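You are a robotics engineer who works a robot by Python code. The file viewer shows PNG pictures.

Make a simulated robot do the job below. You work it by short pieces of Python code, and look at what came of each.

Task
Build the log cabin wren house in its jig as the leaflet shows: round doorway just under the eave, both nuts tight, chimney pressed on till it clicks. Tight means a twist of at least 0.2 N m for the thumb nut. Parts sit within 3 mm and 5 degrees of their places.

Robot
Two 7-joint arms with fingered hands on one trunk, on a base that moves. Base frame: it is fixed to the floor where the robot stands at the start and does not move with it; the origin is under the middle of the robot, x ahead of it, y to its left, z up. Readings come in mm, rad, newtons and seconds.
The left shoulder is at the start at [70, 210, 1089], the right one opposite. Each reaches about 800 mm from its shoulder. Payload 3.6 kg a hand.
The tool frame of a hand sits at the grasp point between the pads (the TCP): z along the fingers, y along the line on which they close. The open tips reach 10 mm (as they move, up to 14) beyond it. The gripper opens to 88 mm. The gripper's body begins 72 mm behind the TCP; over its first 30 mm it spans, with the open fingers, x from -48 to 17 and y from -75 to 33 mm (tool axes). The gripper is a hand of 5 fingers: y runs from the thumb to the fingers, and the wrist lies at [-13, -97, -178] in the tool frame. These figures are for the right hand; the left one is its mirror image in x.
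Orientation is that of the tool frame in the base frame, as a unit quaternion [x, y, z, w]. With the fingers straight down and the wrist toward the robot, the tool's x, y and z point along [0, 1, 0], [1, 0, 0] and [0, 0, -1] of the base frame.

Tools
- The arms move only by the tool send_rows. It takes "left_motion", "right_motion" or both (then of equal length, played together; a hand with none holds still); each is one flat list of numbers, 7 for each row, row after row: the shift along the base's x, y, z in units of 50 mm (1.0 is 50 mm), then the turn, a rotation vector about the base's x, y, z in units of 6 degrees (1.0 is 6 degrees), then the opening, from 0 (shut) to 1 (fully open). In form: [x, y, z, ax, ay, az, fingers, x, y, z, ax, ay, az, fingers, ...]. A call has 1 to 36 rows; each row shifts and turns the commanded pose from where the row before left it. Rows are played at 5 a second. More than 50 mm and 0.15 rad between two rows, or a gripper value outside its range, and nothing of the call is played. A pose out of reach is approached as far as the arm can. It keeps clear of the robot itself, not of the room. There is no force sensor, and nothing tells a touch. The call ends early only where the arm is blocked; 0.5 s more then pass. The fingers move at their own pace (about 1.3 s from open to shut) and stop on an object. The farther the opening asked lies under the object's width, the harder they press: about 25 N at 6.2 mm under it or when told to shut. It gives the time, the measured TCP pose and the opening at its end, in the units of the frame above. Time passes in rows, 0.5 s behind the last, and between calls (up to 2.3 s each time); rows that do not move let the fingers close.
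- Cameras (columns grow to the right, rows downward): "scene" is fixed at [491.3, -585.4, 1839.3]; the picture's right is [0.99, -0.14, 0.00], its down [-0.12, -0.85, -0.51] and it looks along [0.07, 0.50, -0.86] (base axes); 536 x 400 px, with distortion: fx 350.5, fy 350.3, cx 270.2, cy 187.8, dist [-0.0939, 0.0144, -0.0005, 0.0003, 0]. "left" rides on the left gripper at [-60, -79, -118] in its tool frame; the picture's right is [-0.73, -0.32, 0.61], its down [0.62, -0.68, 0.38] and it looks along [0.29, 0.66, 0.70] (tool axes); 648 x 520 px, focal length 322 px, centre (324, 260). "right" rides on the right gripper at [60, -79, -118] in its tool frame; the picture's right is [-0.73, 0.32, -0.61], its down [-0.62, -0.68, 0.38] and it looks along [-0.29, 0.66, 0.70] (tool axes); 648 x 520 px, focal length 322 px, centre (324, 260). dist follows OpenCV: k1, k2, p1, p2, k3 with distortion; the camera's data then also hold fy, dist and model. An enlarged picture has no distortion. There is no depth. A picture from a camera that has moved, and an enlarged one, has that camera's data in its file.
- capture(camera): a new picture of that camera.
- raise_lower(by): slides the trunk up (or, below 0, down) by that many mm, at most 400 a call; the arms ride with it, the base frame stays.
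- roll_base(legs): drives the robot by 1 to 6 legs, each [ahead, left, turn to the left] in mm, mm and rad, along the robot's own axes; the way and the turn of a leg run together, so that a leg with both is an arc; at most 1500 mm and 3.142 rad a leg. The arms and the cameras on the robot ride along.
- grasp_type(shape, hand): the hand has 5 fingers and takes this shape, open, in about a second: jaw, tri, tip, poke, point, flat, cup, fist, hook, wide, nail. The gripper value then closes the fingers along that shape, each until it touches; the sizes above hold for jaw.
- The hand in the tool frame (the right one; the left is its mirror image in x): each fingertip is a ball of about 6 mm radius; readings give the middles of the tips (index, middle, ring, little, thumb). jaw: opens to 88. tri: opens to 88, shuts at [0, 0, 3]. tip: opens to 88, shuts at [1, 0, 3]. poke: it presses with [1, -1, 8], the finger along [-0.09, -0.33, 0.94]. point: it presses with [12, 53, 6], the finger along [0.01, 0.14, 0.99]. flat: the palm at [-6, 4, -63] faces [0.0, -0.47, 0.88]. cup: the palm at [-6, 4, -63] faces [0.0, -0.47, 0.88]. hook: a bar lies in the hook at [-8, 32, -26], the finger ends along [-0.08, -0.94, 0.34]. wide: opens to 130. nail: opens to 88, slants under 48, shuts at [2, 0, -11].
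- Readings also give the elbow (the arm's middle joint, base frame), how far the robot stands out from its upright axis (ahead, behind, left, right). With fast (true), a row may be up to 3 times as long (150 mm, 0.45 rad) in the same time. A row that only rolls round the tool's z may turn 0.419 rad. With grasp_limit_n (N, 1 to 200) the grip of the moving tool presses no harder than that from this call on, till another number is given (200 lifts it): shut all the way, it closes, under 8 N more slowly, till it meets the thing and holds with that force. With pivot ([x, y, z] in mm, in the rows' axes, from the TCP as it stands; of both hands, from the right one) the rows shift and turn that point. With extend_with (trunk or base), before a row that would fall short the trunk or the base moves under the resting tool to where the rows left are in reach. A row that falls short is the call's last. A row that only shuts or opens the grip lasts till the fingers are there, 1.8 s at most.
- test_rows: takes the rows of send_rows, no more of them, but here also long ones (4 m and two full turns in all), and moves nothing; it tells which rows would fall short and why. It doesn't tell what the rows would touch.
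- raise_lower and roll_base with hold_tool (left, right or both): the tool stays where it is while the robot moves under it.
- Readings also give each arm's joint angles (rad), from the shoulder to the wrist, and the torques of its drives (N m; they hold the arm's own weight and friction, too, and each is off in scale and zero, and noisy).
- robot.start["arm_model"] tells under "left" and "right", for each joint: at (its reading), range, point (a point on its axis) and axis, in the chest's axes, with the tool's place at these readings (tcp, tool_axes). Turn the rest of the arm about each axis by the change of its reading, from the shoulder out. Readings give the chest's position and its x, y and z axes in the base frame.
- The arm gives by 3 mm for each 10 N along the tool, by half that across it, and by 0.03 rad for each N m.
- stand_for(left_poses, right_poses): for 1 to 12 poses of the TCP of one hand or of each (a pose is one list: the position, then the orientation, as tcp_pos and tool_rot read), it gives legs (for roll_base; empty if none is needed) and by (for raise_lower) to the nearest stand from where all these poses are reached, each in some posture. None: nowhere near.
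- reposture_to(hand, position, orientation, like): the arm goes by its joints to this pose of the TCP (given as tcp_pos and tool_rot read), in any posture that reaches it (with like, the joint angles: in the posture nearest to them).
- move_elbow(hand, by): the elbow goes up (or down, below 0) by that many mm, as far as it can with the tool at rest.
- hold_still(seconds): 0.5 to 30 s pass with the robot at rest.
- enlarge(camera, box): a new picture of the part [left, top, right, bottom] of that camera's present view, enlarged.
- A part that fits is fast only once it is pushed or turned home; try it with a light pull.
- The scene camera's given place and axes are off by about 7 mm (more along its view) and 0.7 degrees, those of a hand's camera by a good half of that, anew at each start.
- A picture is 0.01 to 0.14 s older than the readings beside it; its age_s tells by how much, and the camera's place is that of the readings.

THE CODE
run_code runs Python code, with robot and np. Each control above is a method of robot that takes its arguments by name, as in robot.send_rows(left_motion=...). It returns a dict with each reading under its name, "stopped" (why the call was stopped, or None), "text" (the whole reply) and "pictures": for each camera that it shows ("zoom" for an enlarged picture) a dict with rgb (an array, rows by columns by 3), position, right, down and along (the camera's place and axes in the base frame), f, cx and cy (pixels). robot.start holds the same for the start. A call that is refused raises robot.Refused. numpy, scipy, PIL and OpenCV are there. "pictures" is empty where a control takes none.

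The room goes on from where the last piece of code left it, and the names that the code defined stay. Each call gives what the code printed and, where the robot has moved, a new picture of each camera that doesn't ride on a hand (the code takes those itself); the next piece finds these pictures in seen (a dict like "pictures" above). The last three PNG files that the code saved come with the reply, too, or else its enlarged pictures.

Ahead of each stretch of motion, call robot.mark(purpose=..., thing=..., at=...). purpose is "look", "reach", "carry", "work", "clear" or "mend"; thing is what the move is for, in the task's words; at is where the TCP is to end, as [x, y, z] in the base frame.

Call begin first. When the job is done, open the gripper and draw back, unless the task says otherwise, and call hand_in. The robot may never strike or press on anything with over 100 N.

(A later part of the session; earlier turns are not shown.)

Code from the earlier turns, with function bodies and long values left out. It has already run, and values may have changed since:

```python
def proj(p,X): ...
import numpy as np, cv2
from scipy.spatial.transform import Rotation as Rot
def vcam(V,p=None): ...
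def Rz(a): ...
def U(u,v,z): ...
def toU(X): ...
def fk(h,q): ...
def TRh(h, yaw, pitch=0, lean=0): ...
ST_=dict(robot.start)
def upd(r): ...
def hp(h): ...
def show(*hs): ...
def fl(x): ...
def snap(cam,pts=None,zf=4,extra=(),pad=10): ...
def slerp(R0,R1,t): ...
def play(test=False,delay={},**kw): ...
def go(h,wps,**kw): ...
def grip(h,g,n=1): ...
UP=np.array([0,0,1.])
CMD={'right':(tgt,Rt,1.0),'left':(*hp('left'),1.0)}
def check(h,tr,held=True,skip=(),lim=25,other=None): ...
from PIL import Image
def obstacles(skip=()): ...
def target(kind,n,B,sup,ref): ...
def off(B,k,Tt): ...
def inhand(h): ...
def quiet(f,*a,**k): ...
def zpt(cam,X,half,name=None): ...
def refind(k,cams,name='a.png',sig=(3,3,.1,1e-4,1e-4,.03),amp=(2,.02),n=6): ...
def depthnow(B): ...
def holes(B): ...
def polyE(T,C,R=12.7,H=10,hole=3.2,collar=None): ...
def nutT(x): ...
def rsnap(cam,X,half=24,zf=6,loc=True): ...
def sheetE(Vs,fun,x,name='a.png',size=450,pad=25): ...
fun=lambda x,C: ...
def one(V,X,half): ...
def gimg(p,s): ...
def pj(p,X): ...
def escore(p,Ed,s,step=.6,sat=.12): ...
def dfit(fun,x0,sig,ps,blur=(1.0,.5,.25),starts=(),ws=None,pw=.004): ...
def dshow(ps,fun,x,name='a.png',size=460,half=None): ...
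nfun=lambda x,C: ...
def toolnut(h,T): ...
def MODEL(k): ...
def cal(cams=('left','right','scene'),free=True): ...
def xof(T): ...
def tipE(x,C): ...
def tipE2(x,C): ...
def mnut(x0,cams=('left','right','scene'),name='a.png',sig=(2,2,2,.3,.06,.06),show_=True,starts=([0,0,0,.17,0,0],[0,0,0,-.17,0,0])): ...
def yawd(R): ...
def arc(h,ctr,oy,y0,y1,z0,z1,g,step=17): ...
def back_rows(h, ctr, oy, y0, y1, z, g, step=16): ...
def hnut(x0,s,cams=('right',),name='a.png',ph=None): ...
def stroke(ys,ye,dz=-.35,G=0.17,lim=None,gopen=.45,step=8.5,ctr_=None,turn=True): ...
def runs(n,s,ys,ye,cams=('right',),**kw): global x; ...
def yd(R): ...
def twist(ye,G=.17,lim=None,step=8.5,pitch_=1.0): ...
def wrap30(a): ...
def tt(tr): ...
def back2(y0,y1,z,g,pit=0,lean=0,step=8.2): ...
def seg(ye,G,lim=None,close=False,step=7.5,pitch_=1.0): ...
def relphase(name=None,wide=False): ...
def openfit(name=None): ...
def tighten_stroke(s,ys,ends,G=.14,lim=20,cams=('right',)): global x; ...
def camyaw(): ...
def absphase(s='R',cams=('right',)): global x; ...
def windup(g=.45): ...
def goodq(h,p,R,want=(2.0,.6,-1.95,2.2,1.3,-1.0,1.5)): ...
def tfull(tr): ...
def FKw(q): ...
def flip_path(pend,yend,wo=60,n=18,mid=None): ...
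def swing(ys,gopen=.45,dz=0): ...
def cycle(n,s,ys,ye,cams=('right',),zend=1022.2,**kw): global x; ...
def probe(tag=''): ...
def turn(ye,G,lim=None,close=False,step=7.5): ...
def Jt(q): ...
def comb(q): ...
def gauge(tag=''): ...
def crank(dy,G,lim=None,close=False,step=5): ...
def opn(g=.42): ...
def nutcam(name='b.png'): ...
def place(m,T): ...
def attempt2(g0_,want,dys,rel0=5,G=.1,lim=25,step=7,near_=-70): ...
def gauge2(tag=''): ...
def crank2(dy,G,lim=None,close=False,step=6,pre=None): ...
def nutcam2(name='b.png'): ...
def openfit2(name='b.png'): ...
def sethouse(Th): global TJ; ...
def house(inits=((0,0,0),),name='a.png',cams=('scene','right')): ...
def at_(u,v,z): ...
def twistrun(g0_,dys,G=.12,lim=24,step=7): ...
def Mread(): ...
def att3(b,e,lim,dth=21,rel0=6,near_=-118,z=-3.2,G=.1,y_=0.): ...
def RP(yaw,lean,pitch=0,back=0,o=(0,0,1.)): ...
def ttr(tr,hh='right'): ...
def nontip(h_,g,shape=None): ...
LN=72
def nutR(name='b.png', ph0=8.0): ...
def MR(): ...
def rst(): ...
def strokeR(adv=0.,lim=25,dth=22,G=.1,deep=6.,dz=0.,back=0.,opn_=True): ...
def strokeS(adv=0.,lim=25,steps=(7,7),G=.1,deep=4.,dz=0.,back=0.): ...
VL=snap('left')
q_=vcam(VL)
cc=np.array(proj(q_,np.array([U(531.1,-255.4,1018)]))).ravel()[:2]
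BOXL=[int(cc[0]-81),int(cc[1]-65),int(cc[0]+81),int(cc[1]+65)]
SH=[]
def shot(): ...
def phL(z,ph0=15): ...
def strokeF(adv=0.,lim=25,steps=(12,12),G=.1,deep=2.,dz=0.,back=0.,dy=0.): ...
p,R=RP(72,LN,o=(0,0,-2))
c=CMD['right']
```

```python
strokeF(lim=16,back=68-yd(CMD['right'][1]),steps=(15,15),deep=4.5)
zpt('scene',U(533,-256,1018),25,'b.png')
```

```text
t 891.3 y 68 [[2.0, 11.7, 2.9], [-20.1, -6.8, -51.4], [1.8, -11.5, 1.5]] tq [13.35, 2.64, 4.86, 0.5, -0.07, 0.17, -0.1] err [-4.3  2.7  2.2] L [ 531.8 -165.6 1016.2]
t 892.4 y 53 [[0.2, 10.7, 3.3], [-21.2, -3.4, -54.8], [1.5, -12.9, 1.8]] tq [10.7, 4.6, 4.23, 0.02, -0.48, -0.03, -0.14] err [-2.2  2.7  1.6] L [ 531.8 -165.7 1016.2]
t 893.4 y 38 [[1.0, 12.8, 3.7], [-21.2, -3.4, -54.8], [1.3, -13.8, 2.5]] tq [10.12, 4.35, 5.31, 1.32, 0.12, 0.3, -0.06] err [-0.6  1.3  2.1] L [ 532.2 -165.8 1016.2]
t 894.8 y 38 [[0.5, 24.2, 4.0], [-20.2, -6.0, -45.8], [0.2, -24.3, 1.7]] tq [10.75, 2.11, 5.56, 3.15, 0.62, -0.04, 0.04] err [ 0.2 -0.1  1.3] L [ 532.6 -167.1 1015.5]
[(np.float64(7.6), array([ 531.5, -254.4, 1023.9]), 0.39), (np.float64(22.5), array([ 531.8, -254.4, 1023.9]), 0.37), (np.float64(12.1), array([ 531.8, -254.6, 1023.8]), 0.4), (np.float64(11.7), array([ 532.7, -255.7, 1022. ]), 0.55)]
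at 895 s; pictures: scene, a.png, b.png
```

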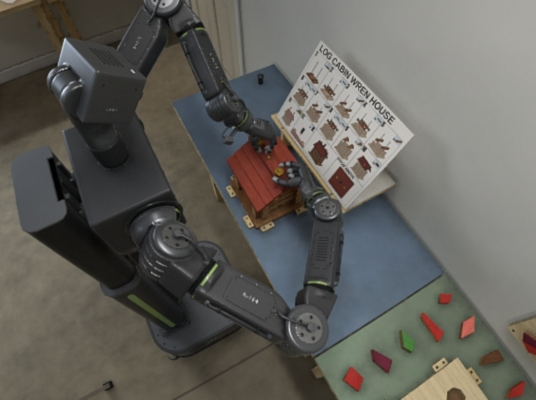

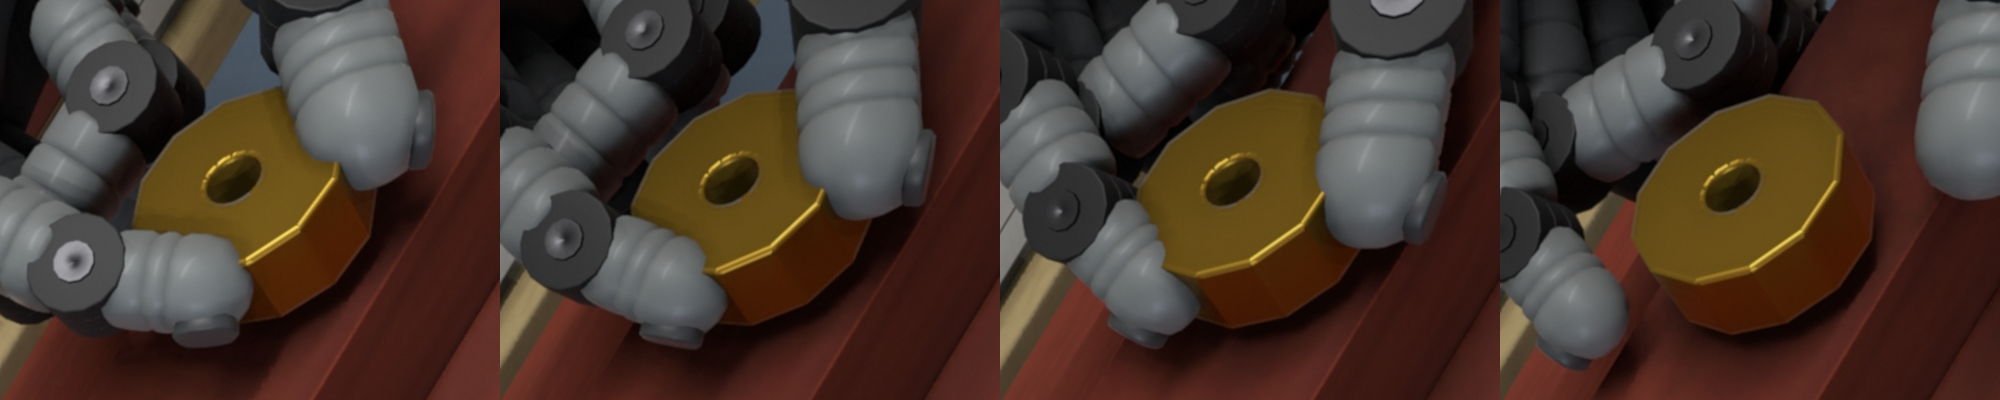

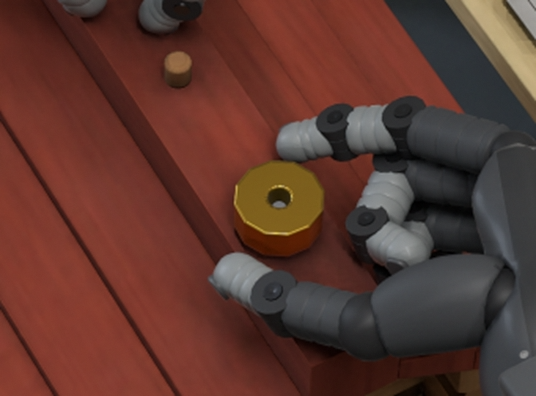

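```python
strokeF(adv=-1.5,lim=16,back=71-yd(CMD['right'][1]),steps=(11,11,11),deep=4.)
Image.fromarray(np.hstack([z['rgb'][60:460:2,60:560:2] for z in SH])).resize((1750,280)).save('a.png')
zpt('scene',U(533,-256,1018),25,'b.png')
```

```text
t 897.5 y 71 [[2.8, 14.1, 2.8], [-21.5, -6.3, -51.8], [-0.1, -11.3, 2.5]] tq [11.4, -0.84, 3.09, 4.58, 0.31, -0.78, -0.11] err [ 2.1 -0.9  2. ] L [ 532.9 -167.2 1015.5]
t 898.6 y 60 [[2.2, 15.1, 5.0], [-20.8, -4.3, -55.2], [-0.1, -11.3, 2.5]] tq [11.26, 0.06, 3.89, 4.12, 0.45, -0.48, -0.07] err [1.1 0.1 2.3] L [ 532.5 -166.7 1017.4]
t 899.8 y 49 [[2.1, 13.6, 3.5], [-21.1, -2.8, -55.0], [-0.1, -11.3, 2.5]] tq [10.82, 0.58, 4.6, 4.0, 0.53, -0.24, -0.07] err [ 0.  -0.3  2.2] L [ 531.4 -166.9 1016.2]
t 901.3 y 38 [[2.1, 13.6, 3.5], [-21.1, -2.8, -55.0], [0.7, -14.0, 2.1]] tq [9.65, 1.07, 4.49, 3.76, 0.33, -0.11, -0.06] err [-0.  -0.8  2.5] L [ 531.5 -167.  1016.3]
t 902.4 y 38 [[0.6, 23.7, 3.0], [-21.2, -5.7, -46.0], [-0.1, -24.2, 2.3]] tq [10.81, 2.33, 5.64, 2.13, 0.47, 0.15, -0.02] err [-2.6  0.3  3. ] L [ 532.5 -166.4 1015.6]
[(np.float64(16.6), array([ 531.7, -254.8, 1022.9]), 0.45), (np.float64(3.7), array([ 530.1, -253.9, 1022.6]), 0.47), (np.float64(25.9), array([ 531.3, -253.7, 1024.4]), 0.44), (np.float64(12.3), array([ 531.8, -254.2, 1023.9]), 0.45), (np.float64(12.0), array([ 532. , -254.2, 1022.4]), 0.55)]
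at 906 s; pictures: scene, a.png, b.png
```

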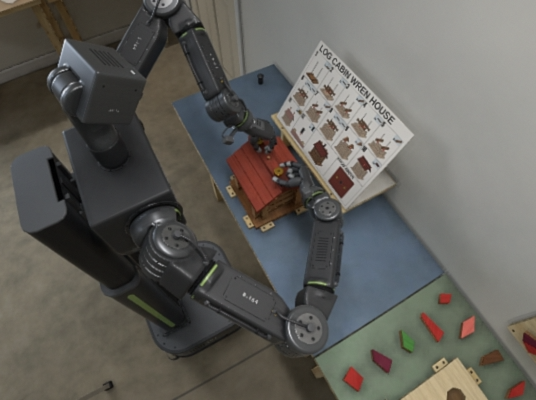

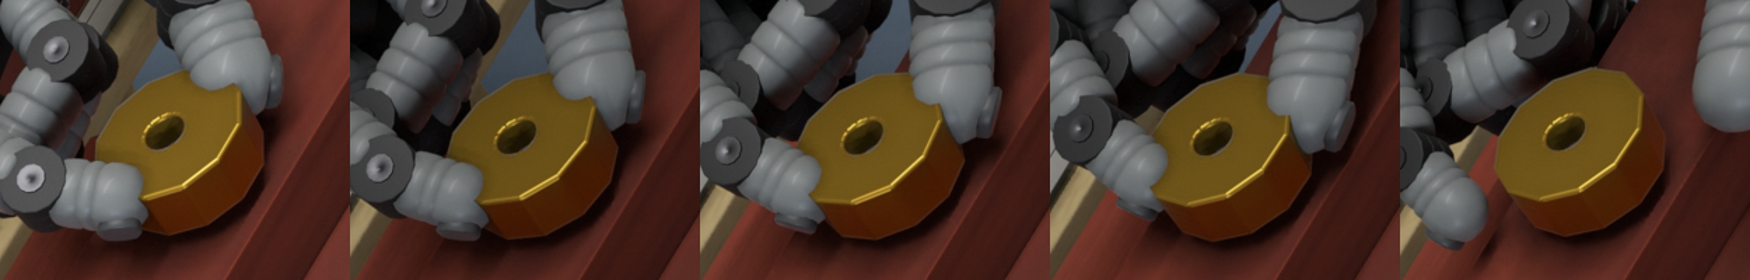

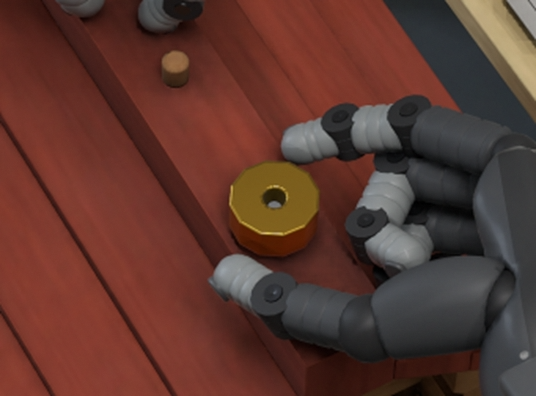

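```python
def strokeG(ph_open,adv=0.,lim=16,steps=(16.5,16.5),G=.1,deep=4.,dz=0.,y1=71,maxlag=9,dy=0.):
    p0,R0,g0=CMD['right'];tr=[];SH.clear();back=y1-yd(R0)
    fw=R0[:,2]*[1,1,0];fw/=np.linalg.norm(fw);p1=p0+fw*adv+UP*dz+R0[:,1]*dy;c=p1+R0@[0,0,3]-fw*deep
    def rot(a,p=p1):D=Rz(np.radians(a));return c+D@(p-c),D@R0
    n=max(1,int(np.ceil(abs(back)/8.4)))
    for i in range(1,n+1):tr.append((*rot(back*i/n,p0+(p1-p0)*i/n),.39))
    tr.append((*rot(back),G));t=ttr(tr+[(*rot(back-a),G) for a in np.linspace(0,sum(steps),6)[1:]])
    if t!='ok':print(t);return
    def rd():
        F=np.array(ST_['right_fingertips']);e=toU(hp('right')[0]-CMD['right'][0]);ph,X,sc=phL(shot());print('t %.1f y %.0f ph %.1f'%(ST_['time_s'],yd(CMD['right'][1]),ph),X,F[[0,4]].tolist(),'tq',ST_['right_joint torques'][3:],'err',e.round(1));return F,e,ph
    robot.mark(purpose='work',thing='thumb nut',at=fl(rot(back-sum(steps))[0]));quiet(play,right=tr,grasp_limit_n=lim);F,e,ph=rd();a0=0;lag=0;dc=(ph-ph_open+15)%30-15;good=True
    for a in np.cumsum(steps):
        if F[0,1]-F[4,1]<21.5 or e[2]>5.5 or F[4,0]>4.5 or lag>maxlag:good=False;break
        k=int(np.ceil((a-a0)/8.4));quiet(play,right=[(*rot(back-(a0+(a-a0)*i/k)),G) for i in range(1,k+1)]);F,e,p2=rd();lag+=(p2-ph+(a-a0)+7)%30-7;ph=p2;a0=a
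    quiet(play,right=grip('right',.4));F2,e,p2=rd();sb=(p2-ph+15)%30-15
    print('  closing %+.1f twist %.0f lag %.1f springback %+.1f net %.1f'%(dc,a0,lag,sb,dc-a0+lag+sb))
    Image.fromarray(np.hstack([z['rgb'][60:460,60:560] for z in SH[:4]])).save('a.png');return p2,lag,good and F[0,1]-F[4,1]>21.5,dc
ph=12.0
for i in range(2):
    ph,lag,good,dc=strokeG(ph,adv=.6 if i==0 else 0)
    if lag>4 or not good:break
zpt('scene',U(533,-256,1018),25,'b.png')
```

```text
t 911.0 y 71 ph 9.2 [ 530.5 -253.4 1023.2] [[0.1, 13.7, 3.1], [-1.4, -11.7, 2.3]] tq [5.25, 0.46, -1.12, -0.06] err [3.2 0.2 3.8]
t 914.6 y 55 ph 23.9 [ 531.8 -255.4 1019.9] [[0.6, 14.0, 4.2], [-0.6, -11.0, 1.1]] tq [5.78, 0.31, -1.02, -0.1] err [ 1.9 -1.   2.8]
t 916.2 y 38 ph 8.4 [ 530.6 -255.1 1020.8] [[1.9, 3.2, 0.3], [-3.6, 3.0, -2.6]] tq [6.95, -2.77, -4.64, -0.8] err [ 9.1 -2.8  9.6]
t 918.1 y 38 ph 30.0 [ 531.8 -256.  1021.6] [[0.4, 23.8, 3.6], [0.3, -25.2, 3.0]] tq [2.22, 0.47, 0.2, -0.01] err [ 4.1 -1.7 12.1]
  closing -2.8 twist 33 lag 2.2 springback -8.4 net -42.0
at 918 s; pictures: scene, a.png, b.png
```

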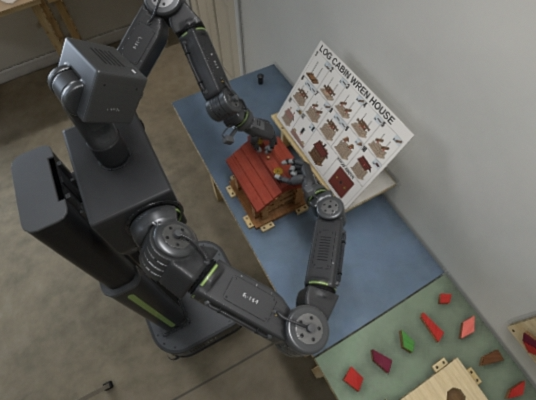

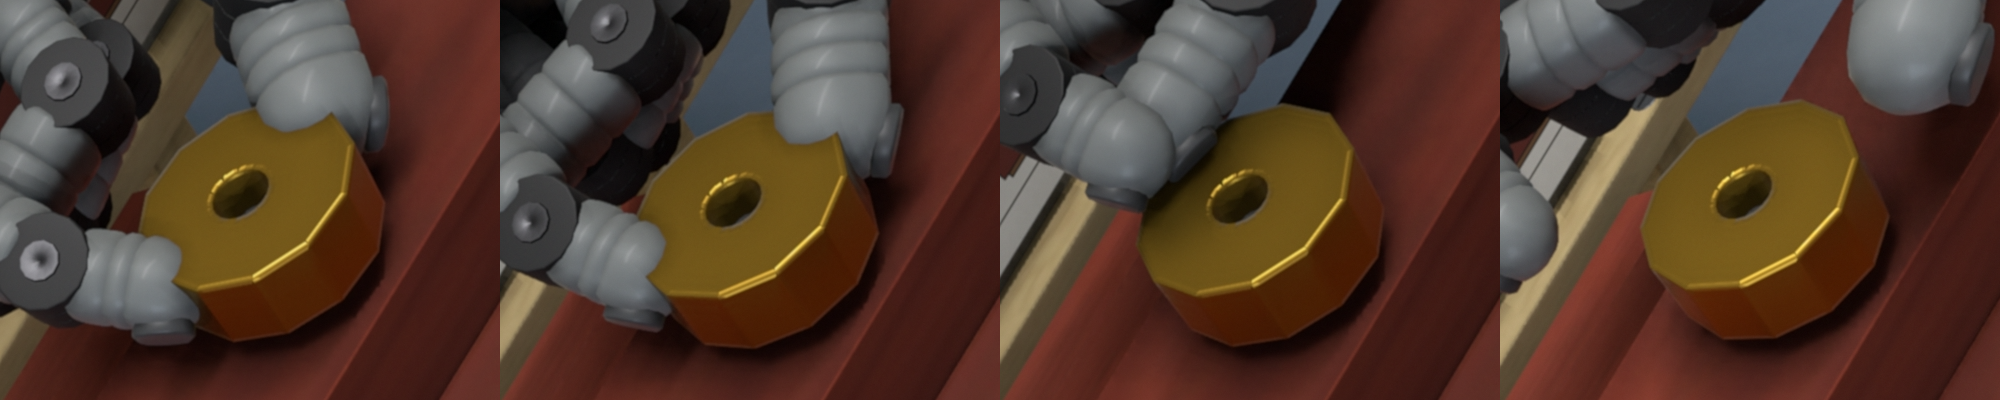

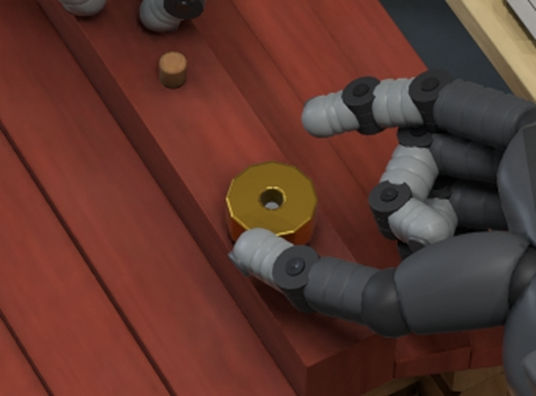

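```python
p,R=hp('right');print(toU(p),yd(R),toU(CMD['right'][0]),ST_['right_joint torques'])
CMD['right']=(p-U(-1.8,.8,2.0),CMD['right'][1],.4)
Rg=TRh('right',53.2,0,LN);fw=Rg[:,2]*[1,1,0];fw/=np.linalg.norm(fw);pgd=U(535.46,-258.24,1015.0)+fw*1.7;cgd=pgd+Rg@[0,0,3]-fw*5.2
def GP(y):D=Rz(np.radians(y-53.2));return cgd+D@(pgd-cgd),D@Rg
print(toU(cgd))
p1,R1=GP(71);p0,R0,_=CMD['right']
tr=[(p0+UP*2,R0,.45)]+[(GP(y)[0]+(p0-GP(38)[0]+UP*2)*f,GP(y)[1],g) for y,f,g in((46,.8,.45),(54.3,.55,.45),(62.6,.25,.42),(71,0,.4))]
print(ttr(tr));robot.mark(purpose='reach',thing='thumb nut',at=fl(p1));r=play(right=tr);rst();print(phL(shot()))
Image.fromarray(SH[-1]['rgb']).save('a.png');zpt('scene',U(533,-256,1018),25,'b.png')
```

```text
[ 539.65829025 -259.74862802 1027.1       ] 37.56782398015563 [ 535.51668821 -258.03813243 1015.01663797] [10.66, 2.47, 5.62, 2.22, 0.47, 0.2, -0.01]
[ 535.97793743 -258.6274667  1014.07294902]
ok
right 5 rows; err [-0.8  1.6  3.7] [ 0.98  0.01 -0.54] gap 34.0
{"right joints allow a turn about the tool's z of": [1.745, -0.175]}
[[1.0, 24.3, 3.6], [0.0, -23.9, 2.9]] gap 34.0 tq [2.0, 0.64, -0.02, 0.01] err [-0.8  1.6  3.7] L [ 533.  -167.1 1015.9]
(np.float64(0.2), array([ 530.9, -256.1, 1022.8]), 0.57)
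at 920 s; pictures: scene, a.png, b.png
```

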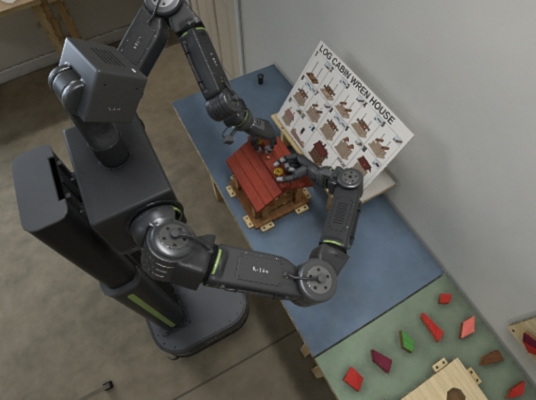

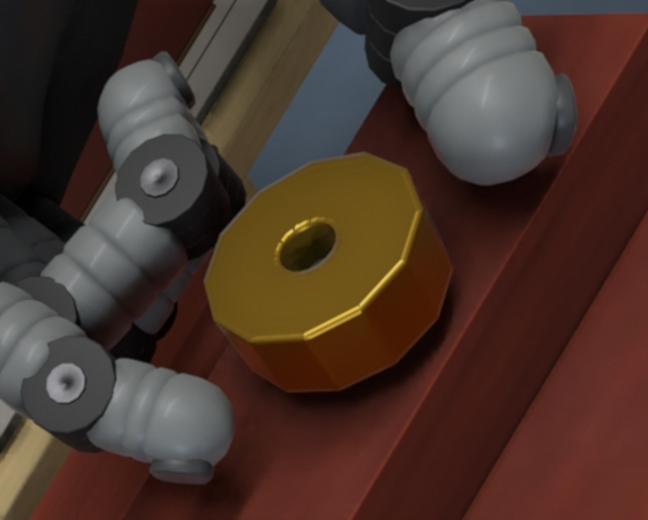

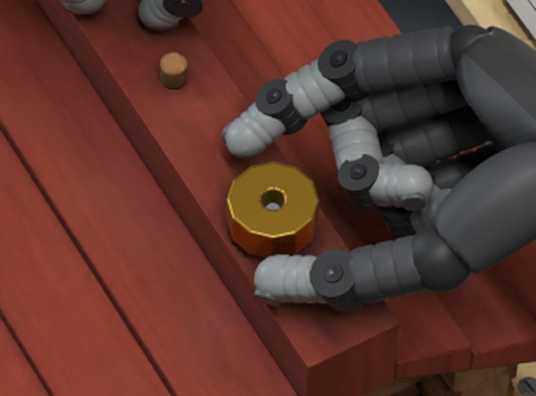

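```python
VS=snap('scene');VS['n']=np.zeros(6)
def tipsrel(pl,psn,name='a.png'):
    PL=vcam(VL,SH[-1]);PS=one(VS,U(533,-256,1018),24);out=[];Ps=[PL,PS];sh=[]
    for P in Ps:
        c0=U(532.5,-256,1021.7);pp=P['f']/np.linalg.norm(c0-P['position']);gs=[]
        for a in np.arange(-7,7.1,1.):
            for b in np.arange(-7,7.1,1.):
                x0=np.r_[toU(c0+P['right']*a+P['down']*b),0,0,0];gs.append((escore(P,nfun(x0,P['position']),.7*pp,step=1.2),x0))
        gs.sort(key=lambda t:-t[0]);xl,sl=dfit(nfun,gs[0][1],[2,2,.1,.6,0,0],[P],starts=[[0,0,0,a,0,0] for a in(-.2,0,.2)],blur=(.7,.25));sh.append(U(*xl[:3]))
    return Ps,sh
Ps,sh=tipsrel(None,None)
p,R=hp('right');F=np.array(ST_['right_fingertips'])[[0,4]];rel=[p+R@f-U(532.5,-256,1021.7) for f in F];print([toU(x).round(1) for x in rel])
from PIL import ImageDraw
ims=[]
for P,s in zip(Ps,sh):
    im=Image.fromarray(P['rgb']).resize((P['rgb'].shape[1],P['rgb'].shape[0]));d=ImageDraw.Draw(im)
    for x,rad in zip(rel,(5,7)):
        X=s+x;u_,v_=np.array(proj(P,np.array([X]))).ravel()[:2];rr=P['f']*rad/np.linalg.norm(X-P['position']);d.ellipse([u_-rr,v_-rr,u_+rr,v_+rr],outline=(0,255,0));print(u_,v_,rr)
    ims.append(np.array(im.resize((int(im.width*520/im.height),520))))
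Image.fromarray(np.hstack(ims)).save('a.png');print([P['rgb'].shape for P in Ps])
```

```text
[array([ 5.1, 23.9, -2.7]), array([-10.1, -21.8,  -4.3])]
179.27999297280388 426.27813813133935 39.676181156994645
495.3714160834229 119.24360043755485 51.93442319765672
252.83399679385371 143.1240365573263 15.765269534153127
282.4939385247605 272.40213950598275 22.63092325769738
[(520, 648, 3), (396, 536, 3)]
at 920 s; pictures: a.png
```

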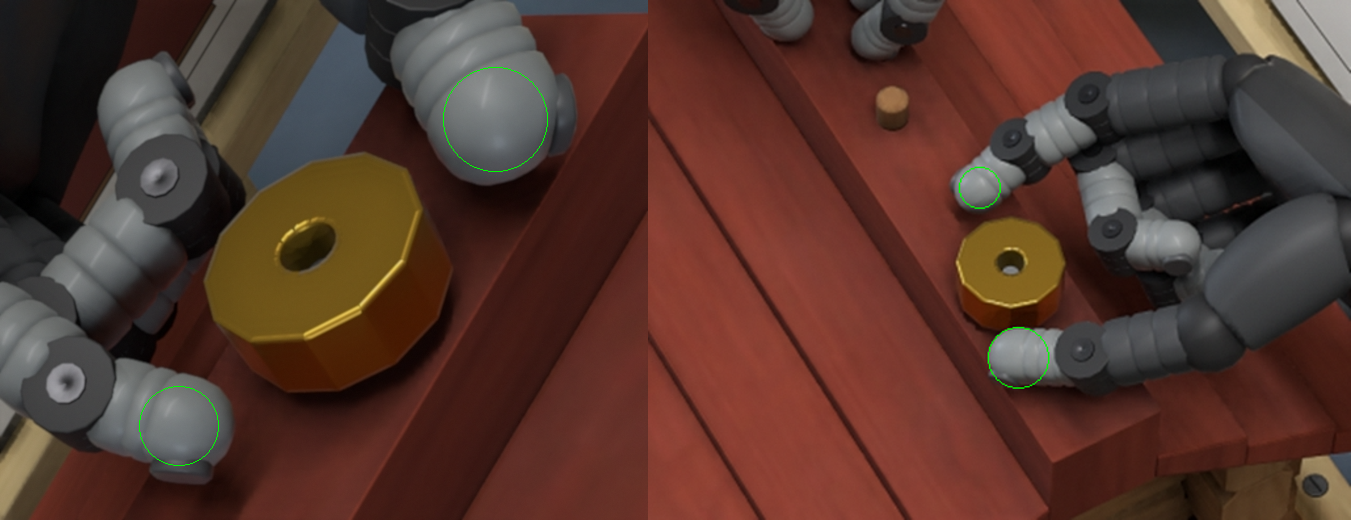

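```python
ph,lag,good,dc=strokeG(0.2,adv=2.6,dz=-2.2,dy=-.8,lim=15,deep=5.8,steps=(15.5,15.5))
zpt('scene',U(533,-256,1018),25,'b.png')
```

```text
t 921.1 y 71 ph 28.7 [ 532.6 -250.9 1023.5] [[3.3, -9.5, -5.1], [-2.5, -0.1, -2.0]] tq [-3.14, -1.98, 4.26, -0.39] err [-8.6 -5.2  7.9]
t 926.6 y 71 ph 0.4 [ 533.9 -252.5 1023.4] [[3.0, 4.9, -0.8], [0.2, -24.5, 3.1]] tq [1.34, -1.3, 2.02, 0.28] err [-2.  -2.3  5.9]
  closing -1.5 twist 0 lag 0.0 springback +1.7 net 0.2
at 929 s; pictures: scene, a.png, b.png
```

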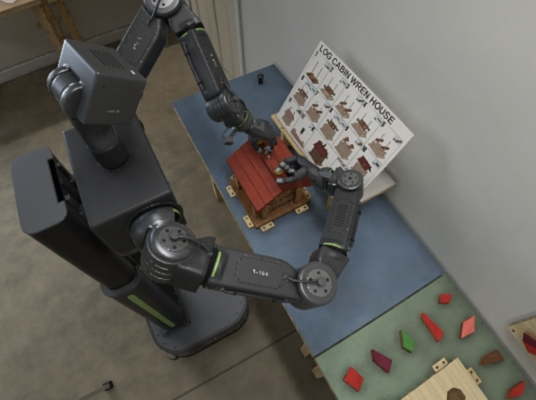

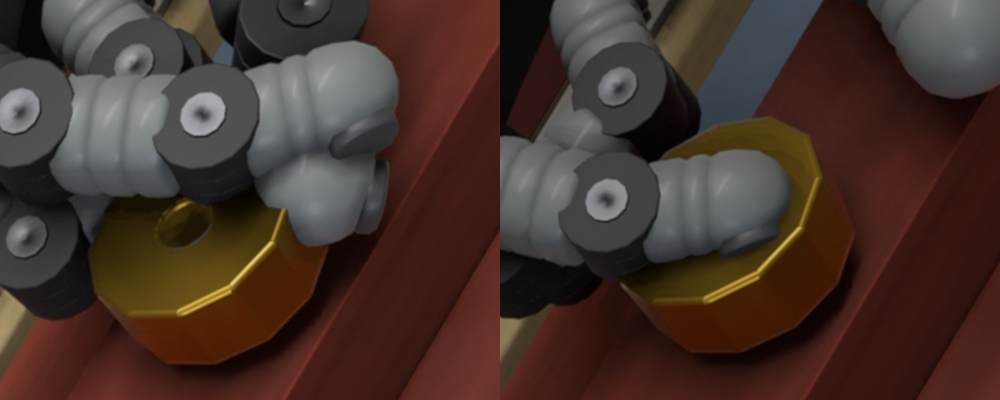

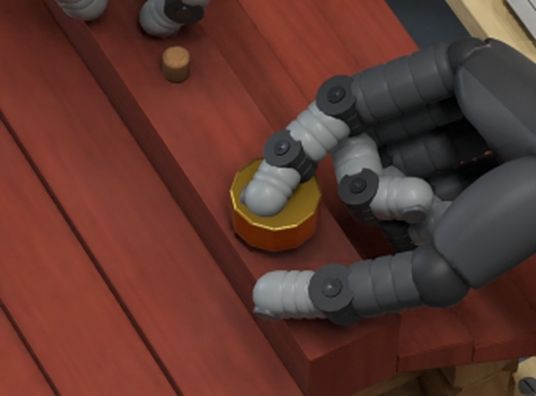

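```python
p0,R0,g0=CMD['right'];ncT=U(532.6,-256,1021.7);wantT=np.array([1.3,0,-3.0])
def TP(y,w=wantT):R=TRh('right',y);return ncT-R@w+U(1.4,-1,-2.8),R
sh=ST_['right_shape']
for ys in(105,95,85):
    pT,RT=TP(ys)
    tr=go('right',[(p0+UP*18,R0,.45,9),(pT+U(6,-4,36),TRh('right',(ys+71)/2,0,40),.5,42),(pT+UP*34,RT,.6,42)],rnd=6)
    full=tr+[(pT+UP*15,RT,.42),(pT,RT,.42)]+[(*TP(y),.42) for y in np.arange(ys-8,20,-8.)]
    print(ys,len(tr),ttr(full)[:150])
ST_['right_shape']='tri';c=CMD['right']
for y in(105,90,70,50,40,30,20):
    p,R=TP(y);CMD['right']=(p,R,.42);print(y,end=' ');check('right',[(p,R,.42)],skip=('n2','rodR','roof'),lim=60)
CMD['right']=c;ST_['right_shape']=sh
Image.fromarray(SH[-1]['rgb']).save('a.png')
```

```text
105 15 ok
95 15 ok
85 14 ok
105 right clear: hand-rodR 15@0[0,-19,3], hand-otherhand 23@0[-7,42,-28], hand-GR 31@0[0,-19,3]
90 right clear: hand-rodR 15@0[0,-19,3], hand-otherhand 17@0[-7,42,-28], hand-GR 31@0[0,-19,3]
70 right clear: hand-rodR 15@0[0,-19,3], hand-otherhand 20@0[-7,42,-28], hand-GR 31@0[0,-19,3]
50 right clear: hand-rodR 14@0[0,-19,3], hand-otherhand 28@0[7,32,-31], hand-GR 31@0[0,-19,3]
40 right clear: hand-rodR 14@0[0,-19,3], hand-GR 31@0[0,-19,3], hand-otherhand 32@0[7,32,-31]
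30 right clear: hand-rodR 14@0[0,-19,3], hand-otherhand 16@0[66,-90,-132], hand-GR 31@0[0,-19,3]
20 right clear: hand-otherhand -3@0[66,-90,-132], hand-rodR 14@0[0,-19,3], hand-GR 31@0[0,-19,3]
at 932 s; pictures: scene, a.png
```

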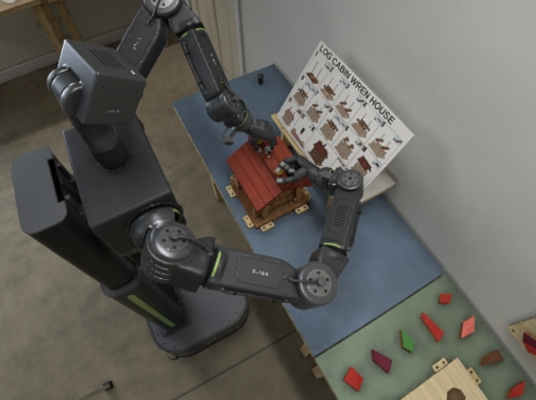

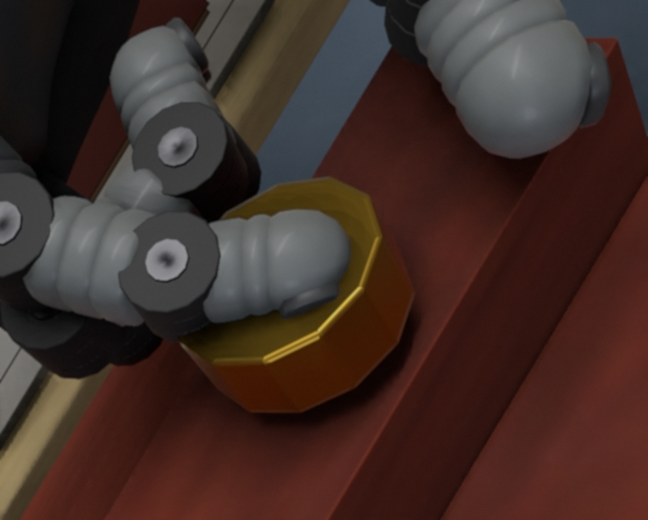

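```python
pT,RT=TP(105)
tr=go('right',[(p0+UP*18,R0,.45,9),(pT+U(6,-16,38),TRh('right',88,0,40),.5,42),(pT+U(0,-26,34),RT,.7,42)],rnd=6)
print(ttr(tr));robot.mark(purpose='reach',thing='thumb nut',at=fl(pT));r=play(right=tr);print(r['stopped'],np.array(ST_['right_fingertips'])[[0,4]])
r=upd(robot.grasp_type(shape='tri',hand='right'));c=CMD['right'];CMD['right']=(c[0],c[1],1.)
tr=[(pT+U(0,-22,33),RT,.6),(pT+U(0,-12,30),RT,.46),(pT+U(0,-3,24),RT,.44),(pT+UP*13,RT,.42),(pT+UP*3,RT,.42)]
r=play(right=tr);show('right')
PHR=[np.radians(15.)]
def nutcamR(name='b.png'):
    V=snap('right');V['n']=np.zeros(6);p,R=hp('right');pc=V['p']['position']-R@[60,-79,-118];c0=pc+R@[0,.5,p[2]-1021.7];ps=[one(V,c0-UP*4,30)];y_=np.radians(yd(R));P=ps[0];pp=P['f']/np.linalg.norm(c0-P['position']);gs=[]
    for a in np.arange(-7,7.1,1.):
        for b in np.arange(-6,6.1,1.):
            x0=np.r_[toU(c0+R@[a,b,0]),y_+PHR[0],0,0];gs.append((escore(P,nfun(x0,P['position']),.7*pp,step=1.2),x0))
    gs.sort(key=lambda t:-t[0]);best=None
    for s_,x0 in gs[:2]:
        xx,sc=dfit(nfun,x0,[2,2,1.,.5,0,0],ps,starts=[[0,0,0,.17,0,0],[0,0,0,-.17,0,0]],blur=(.7,.25))
        if best is None or sc[0]>best[1]:best=(xx,sc[0])
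    xx,sc=best
    if name:dshow(ps,nfun,xx,name,half=1.25,size=440)
    PHR[0]=wrap30(xx[3]-y_);return np.degrees(PHR[0])%30,(R.T@(U(*xx[:3])-pc)).round(1),float(sc)
def MreadR():
    q=np.array(ST_['right_joint angles']);a,b,P,Ax=fk('right',q);J=np.array([np.cross(Ax,a-P)@b[:,k]/1000 for k in(0,1)]).T[4:];c=np.r_[np.linalg.solve(J[:2].T,-J[2]),1];sM=c@(Ax[4:]@b[:,2])
    return float(c@np.array(ST_['right_joint torques'][4:])/sM)
def gaugeR(tag='',cam=True):
    F=np.array(ST_['right_fingertips'])[[0,1,4]];y_=yd(hp('right')[1]);M=MreadR();ph,tn,sc=nutcamR() if cam else (0,np.zeros(3),0)
    print('%s t %.0f y %.0f M %.3f rel %.1f abs %.1f nut %s (%.2f) x %s y %s z %s err %s'%(tag,ST_['time_s'],y_,M,ph,(ph+y_)%30,tn,sc,F[:,0],F[:,1],F[:,2],toU(hp('right')[0]-CMD['right'][0]).round(1)),ST_['right_joint torques'][4:]);return dict(M=M,ph=ph,ab=(ph+y_)%30,tn=tn,F=F,sc=sc)
gR=gaugeR('open');print(phL(shot()),toU(hp('left')[0]))
Image.fromarray(SH[-1]['rgb']).save('a.png')
```

```text
ok
right 15 rows; err [-1.5  1.   3.7] [0.72 0.65 0.47] gap 65.0
{"right joints allow a turn about the tool's z of": [3.665, -1.047]}
None [[  0.   35.9   4.2]
 [ -0.3 -36.9   2.9]]
right 5 rows; err [-2.2  2.1  3.4] [0.84 0.64 0.47] gap 32.0
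{"right joints allow a turn about the tool's z of": [2.094, -1.222]}
right [ 533.1 -254.5 1022.3] [105.47  -0.98   0.4 ] gap 32.0 q [ 1.59  0.78 -1.56  1.94  2.04 -1.09 -0.78]
t 940.0 base [ 119.2 -198.9] 0.37 chest z 1187.8
open t 940 y -255 M 0.011 rel 11.3 abs 26.8 nut [-0.4 -0.9 -0.5] (0.43) x [ 6.9 -8.   0.9] y [ 20.1  21.5 -17.1] z [3.5 3.5 2.1] err [-2.2  2.1  3.4] [0.45, 0.53, 0.05]
(np.float64(25.1), array([ 532.8, -253.5, 1025. ]), 0.43) [ 533.68824488 -166.19538886 1016.6       ]
at 940 s; pictures: scene, b.png, a.png
```

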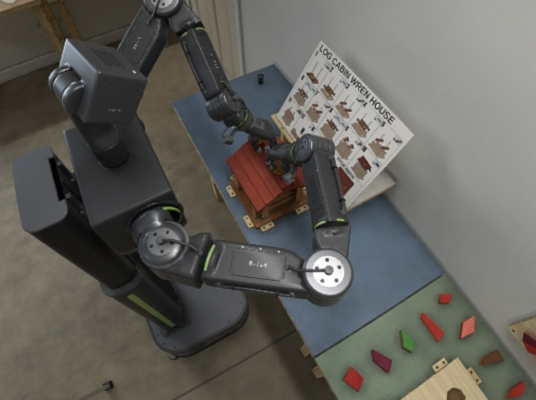

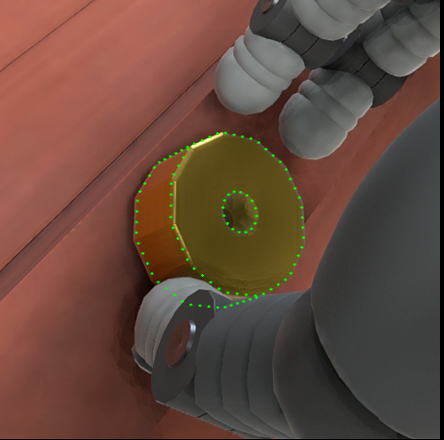

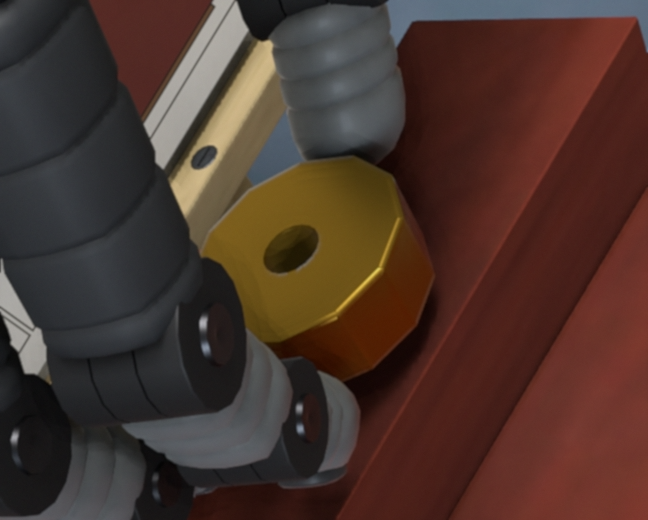

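```python
r=upd(robot.hold_still(seconds=.5));print(np.array(ST_['right_fingertips']),ST_['right_finger_gap'],np.array(ST_['left_fingertips'])[[0,1,4]])
gR=gaugeR('open')
Th=house([(0,0,0)],cams=('scene','left'))
```

```text
[[  6.2  23.9   4.3]
 [ -8.2  23.5   3.1]
 [-21.3  -6.3 -45.9]
 [-30.8  -7.2 -50.5]
 [  0.7 -24.4   2.3]] 36.1 [[ -6.7  10.    3.4]
 [  7.2   9.9   3. ]
 [  0.5 -11.7   2.2]]
open t 940 y -255 M 0.024 rel 10.9 abs 26.4 nut [ 0.  -2.  -1.8] (0.48) x [ 6.2 -8.2  0.7] y [ 23.9  23.5 -24.4] z [4.3 3.1 2.3] err [-0.8  1.3  3.2] [0.34, 0.41, 0.05]
[391] house [1.19 0.74 0.39] yaw,tilt,roll [0.02 0.24 0.47]
  corners FR FL BR BL [[1.1, 0.9, -0.0], [1.1, 0.8, 1.6], [1.1, 0.9, -0.9], [1.1, 0.9, 0.8]]
at 941 s; pictures: scene, b.png, a.png
```

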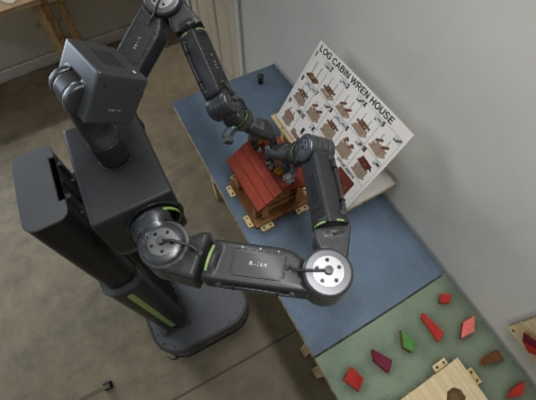

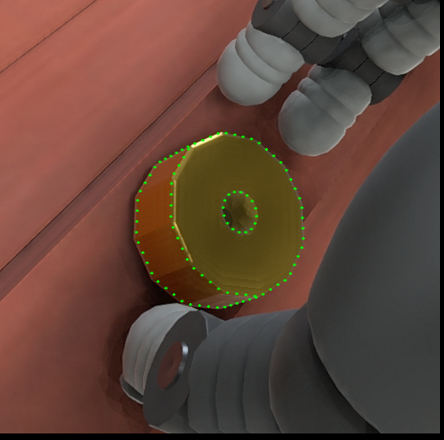

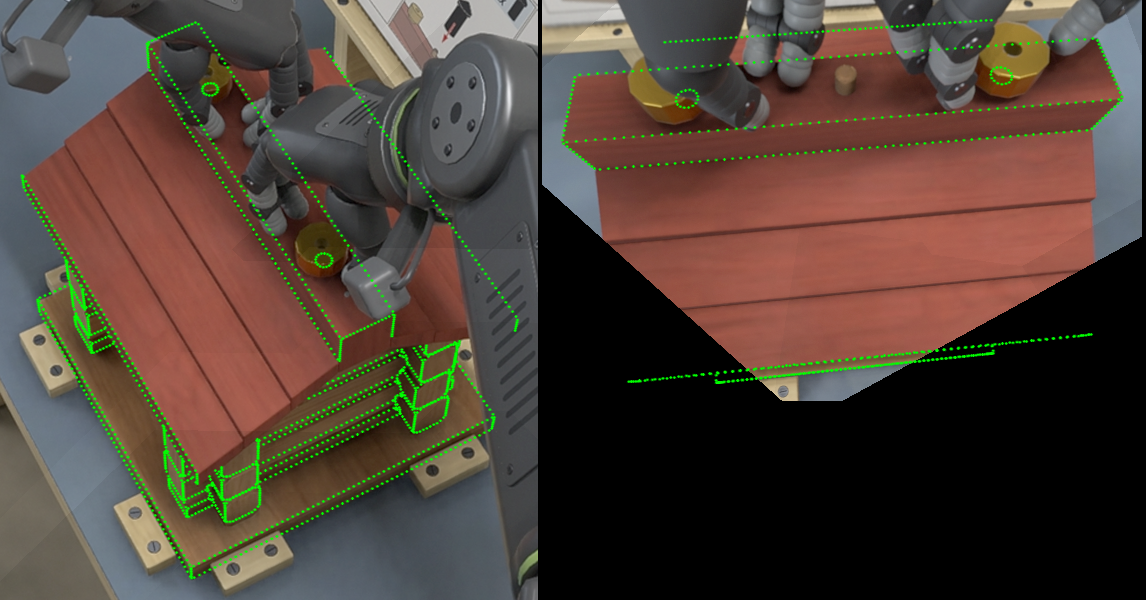

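```python
c=CMD['right'];CMD['right']=(c[0],hp('right')[1]@np.eye(3),c[2]);print(Rot.from_matrix(CMD['right'][1]@TRh('right',105).T).as_rotvec(degrees=True))
def y360(R):return yd(R)%360
def attR(tn,ph_open,y1,steps,e=1.3,lim=20,G=.1,z=-3.,yo=0.,maxlag=21,Mstop=9,open_=True):
    p0,R0,g0=CMD['right'];cN=p0+R0@np.array(tn);y0=y360(R0);o_=np.array([-e,yo,z]);R1=TRh('right',y1);p1=cN-R1@o_
    def P(y):R=TRh('right',y);return (cN-R@o_,R,G)
    n=max(1,int(np.ceil(abs(y1-y0)/8.2)));tr=[(p0+(p1-p0)*i/n,slerp(R0,R1,i/n),.42) for i in range(1,n+1)]+[P(y1)]
    t=ttr(tr+[P(y1-a) for a in np.linspace(0,sum(steps),12)[1:]])
    if t!='ok':print(t);return
    robot.mark(purpose='work',thing='thumb nut',at=fl(P(y1-sum(steps))[0]));a0=0;lag=0;ph=(ph_open+y0-y1)%30;PHR[0]=np.radians(ph);first=True
    for a in np.cumsum(steps):
        k=int(np.ceil((a-a0)/7.6));rows=(tr if first else [])+[P(y1-(a0+(a-a0)*i/k)) for i in range(1,k+1)]
        quiet(play,right=rows,**({'grasp_limit_n':lim} if first else {}));first=False;g=gaugeR();lag+=(g['ph']-ph+6)%30-6;ph=g['ph'];a0=a;print('    lag %.1f nut %.1f'%(lag,a-lag));F=g['F']
        if F[2,0]>2.2 or F[2,0]<-6.8 or g['sc']<.22 or lag>maxlag or F[:2,1].min()<10.5 or F[2,1]>-12 or g['M']>Mstop:break
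    if open_:quiet(play,right=grip('right',.42));g=gaugeR('open')
    return g
g1=attR((-.7,-1.,-.2),10.9,105,(16,18,18,18),maxlag=12)
```

```text
[0.55027385 0.90153909 0.47136957]
 t 943 y 90 M 0.002 rel 13.3 abs 12.8 nut [ 2.1 -5.9  6.9] (0.23) x [ 8.  -6.7  0.1] y [ 11.1   8.9 -11.6] z [2.6 2.  2.8] err [-1.8  2.7 12.8] [-0.92, -1.52, -0.16]
    lag 1.9 nut 14.1
open t 947 y 89 M 0.041 rel 2.7 abs 2.1 nut [-0.5  0.  -3.8] (0.54) x [ 8.5 -7.9 -0.8] y [ 24.  25. -26.] z [3.2 2.7 2.4] err [-2.3  2.1  3.7] [0.16, 0.55, 0.06]
at 947 s; pictures: scene, b.png
```

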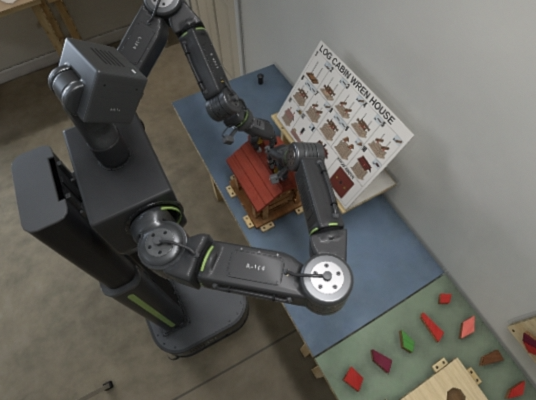

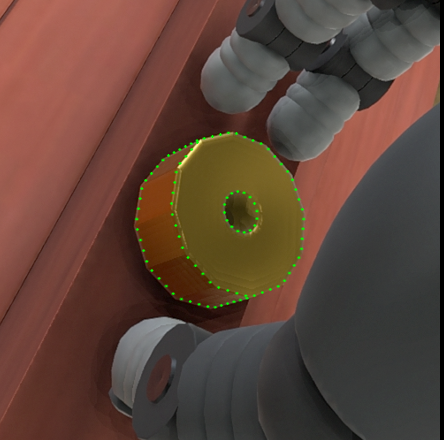

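```python
print([l for l in r['text'].split('\n') if 'limit' in l or 'grip' in l])
p0,R0,g0=CMD['right'];p1=p0+R0@np.array([.5,0,1.6])
robot.mark(purpose='work',thing='thumb nut',at=fl(p1))
r=play(right=[(p1,R0,.42),(p1,R0,.42),(p1,R0,.18)],grasp_limit_n=18);print([l for l in r['text'].split('\n') if not l.startswith(('left_','right_'))]);g2=gaugeR('shut')
shot();Image.fromarray(SH[-1]['rgb']).save('a.png')
```

```text
[]
right 3 rows; err [0.1 1.6 8. ] [ 0.14 -0.49  0.04] gap 18.2
{"right joints allow a turn about the tool's z of": [1.745, -1.571]}
['time_s: 948.9', "right joints allow a turn about the tool's z of: [1.745, -1.571]", 'trunk travel left (down, up): [-727.0, 213.0]', 'robot x, y, heading: [182.7, -142.9, 0.373]', 'stands out: [473.0, 267.0, 407.0, 483.0]', 'chest position: [186.0, -142.7, 1190.7]', 'chest axes: [[0.9321, 0.3621, -0.0026], [-0.3621, 0.9321, 0.0002], [0.0025, 0.0008, 1.0]]']
shut t 949 y 89 M -0.016 rel 8.1 abs 7.1 nut [ 2.8  0.2 -0.4] (0.34) x [ 7.2 -8.5 -0.9] y [ 13.9  11.7 -13.8] z [3.7 1.9 1.7] err [0.1 1.6 8. ] [0.84, -1.41, 0.14]
at 949 s; pictures: scene, b.png, a.png
```

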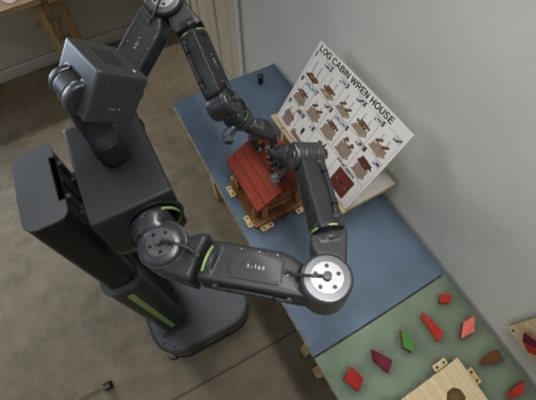

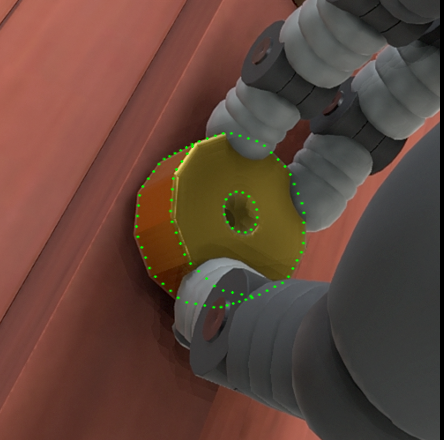

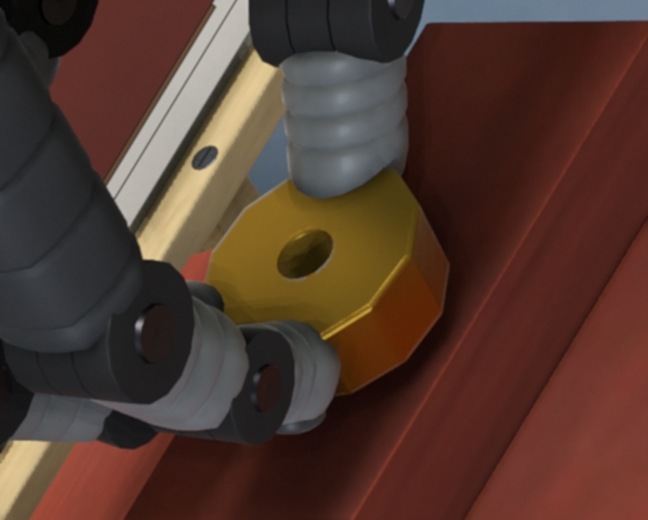

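```python
def crankR(dy,G,o_,lim=None):
    p0,R0,_=CMD['right'];cN=p0+R0@np.array(o_);y0=y360(R0);k=int(np.ceil(abs(dy)/7.6));tr=[(cN-TRh('right',y0+dy*i/k)@np.array(o_),TRh('right',y0+dy*i/k),G) for i in range(1,k+1)]
    robot.mark(purpose='work',thing='thumb nut',at=fl(tr[-1][0]));quiet(play,right=tr,**({'grasp_limit_n':lim} if lim else {}));return gaugeR()
g3=crankR(-15,.18,(0,0,0));print(phL(shot()));Image.fromarray(SH[-1]['rgb']).save('a.png')
```

```text
t 950 y 74 M -0.091 rel 26.2 abs 10.4 nut [ 1.2 -1.  -1.5] (0.40) x [ 8.  -8.9 -0.6] y [ 13.3  13.3 -15.9] z [3.5 2.7 2.9] err [-0.8  2.8  5.9] [-0.12, -0.48, -0.12]
(np.float64(8.4), array([ 531.3, -253.6, 1024. ]), 0.41)
at 950 s; pictures: scene, b.png, a.png
```

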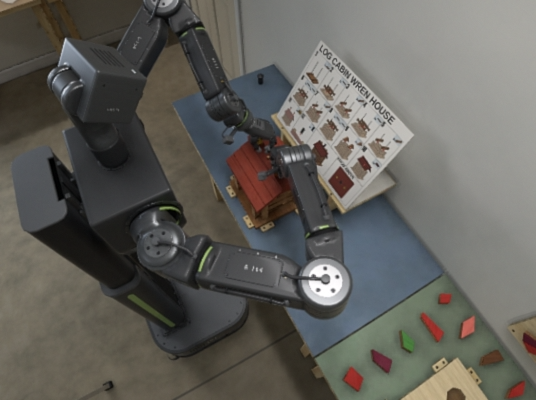

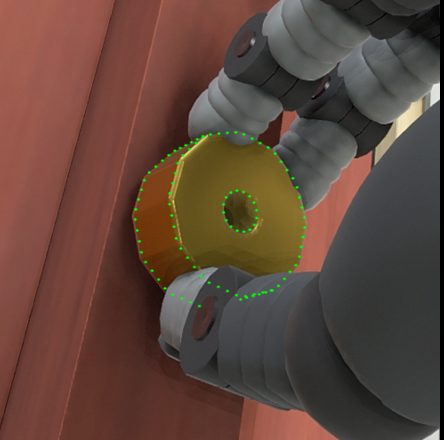

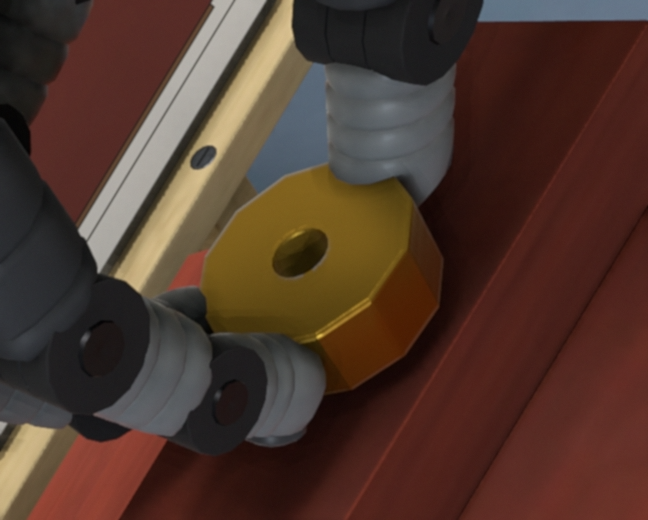

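```python
def overlay_tips(hh='right',cams=('left','right','scene'),idx=(0,1,4),name='a.png',nut=U(532.6,-255.6,1021.7)):
    p,R=hp(hh);F=np.array(ST_[hh+'_fingertips']);rel=[p+R@F[i]-nut for i in idx];print([toU(x).round(1).tolist() for x in rel]);ims=[]
    for cam in cams:
        V=snap(cam);V['n']=np.zeros(6);P=one(V,nut-UP*3,26);pp=P['f']/np.linalg.norm(nut-P['position']);gs=[]
        for a in np.arange(-7,7.1,1.):
            for b in np.arange(-7,7.1,1.):
                x0=np.r_[toU(nut+P['right']*a+P['down']*b),np.radians(9),0,0];gs.append((escore(P,nfun(x0,P['position']),.7*pp,step=1.2),x0))
        gs.sort(key=lambda t:-t[0]);xl,sl=dfit(nfun,gs[0][1],[2,2,.1,.6,0,0],[P],starts=[[0,0,0,a,0,0] for a in(-.2,0,.2)],blur=(.7,.25));s=U(*xl[:3]);print(cam,xl[:3].round(1),round(np.degrees(xl[3])%30,1),round(float(sl[0]),2))
        im=Image.fromarray(P['rgb']);d=ImageDraw.Draw(im)
        for x,i in zip(rel,idx):
            X=s+x;u_,v_=np.array(proj(P,np.array([X]))).ravel()[:2];rr=P['f']*(7.8 if i==4 else 6)/np.linalg.norm(X-P['position']);d.ellipse([u_-rr,v_-rr,u_+rr,v_+rr],outline=(0,255,0))
        ims.append(np.array(im.resize((int(im.width*520/im.height),520))))
    Image.fromarray(np.hstack(ims)).save(name)
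overlay_tips()
print(ST_['right_finger_gap'],ST_['left_finger_gap'],toU(hp('left')[0]-CMD['left'][0]))
```

```text
[[-3.1, 15.9, -4.8], [13.2, 11.4, -4.0], [-2.7, -14.5, -4.2]]
left [ 533.  -254.9 1021.9] 9.6 0.39
right [ 532.8 -255.9 1021.7] 8.7 0.41
scene [ 527.2 -258.9 1018.1] 12.3 0.17
14.6 9.7 [-2.73467864  1.32047861 10.4       ]
at 950 s; pictures: a.png
```

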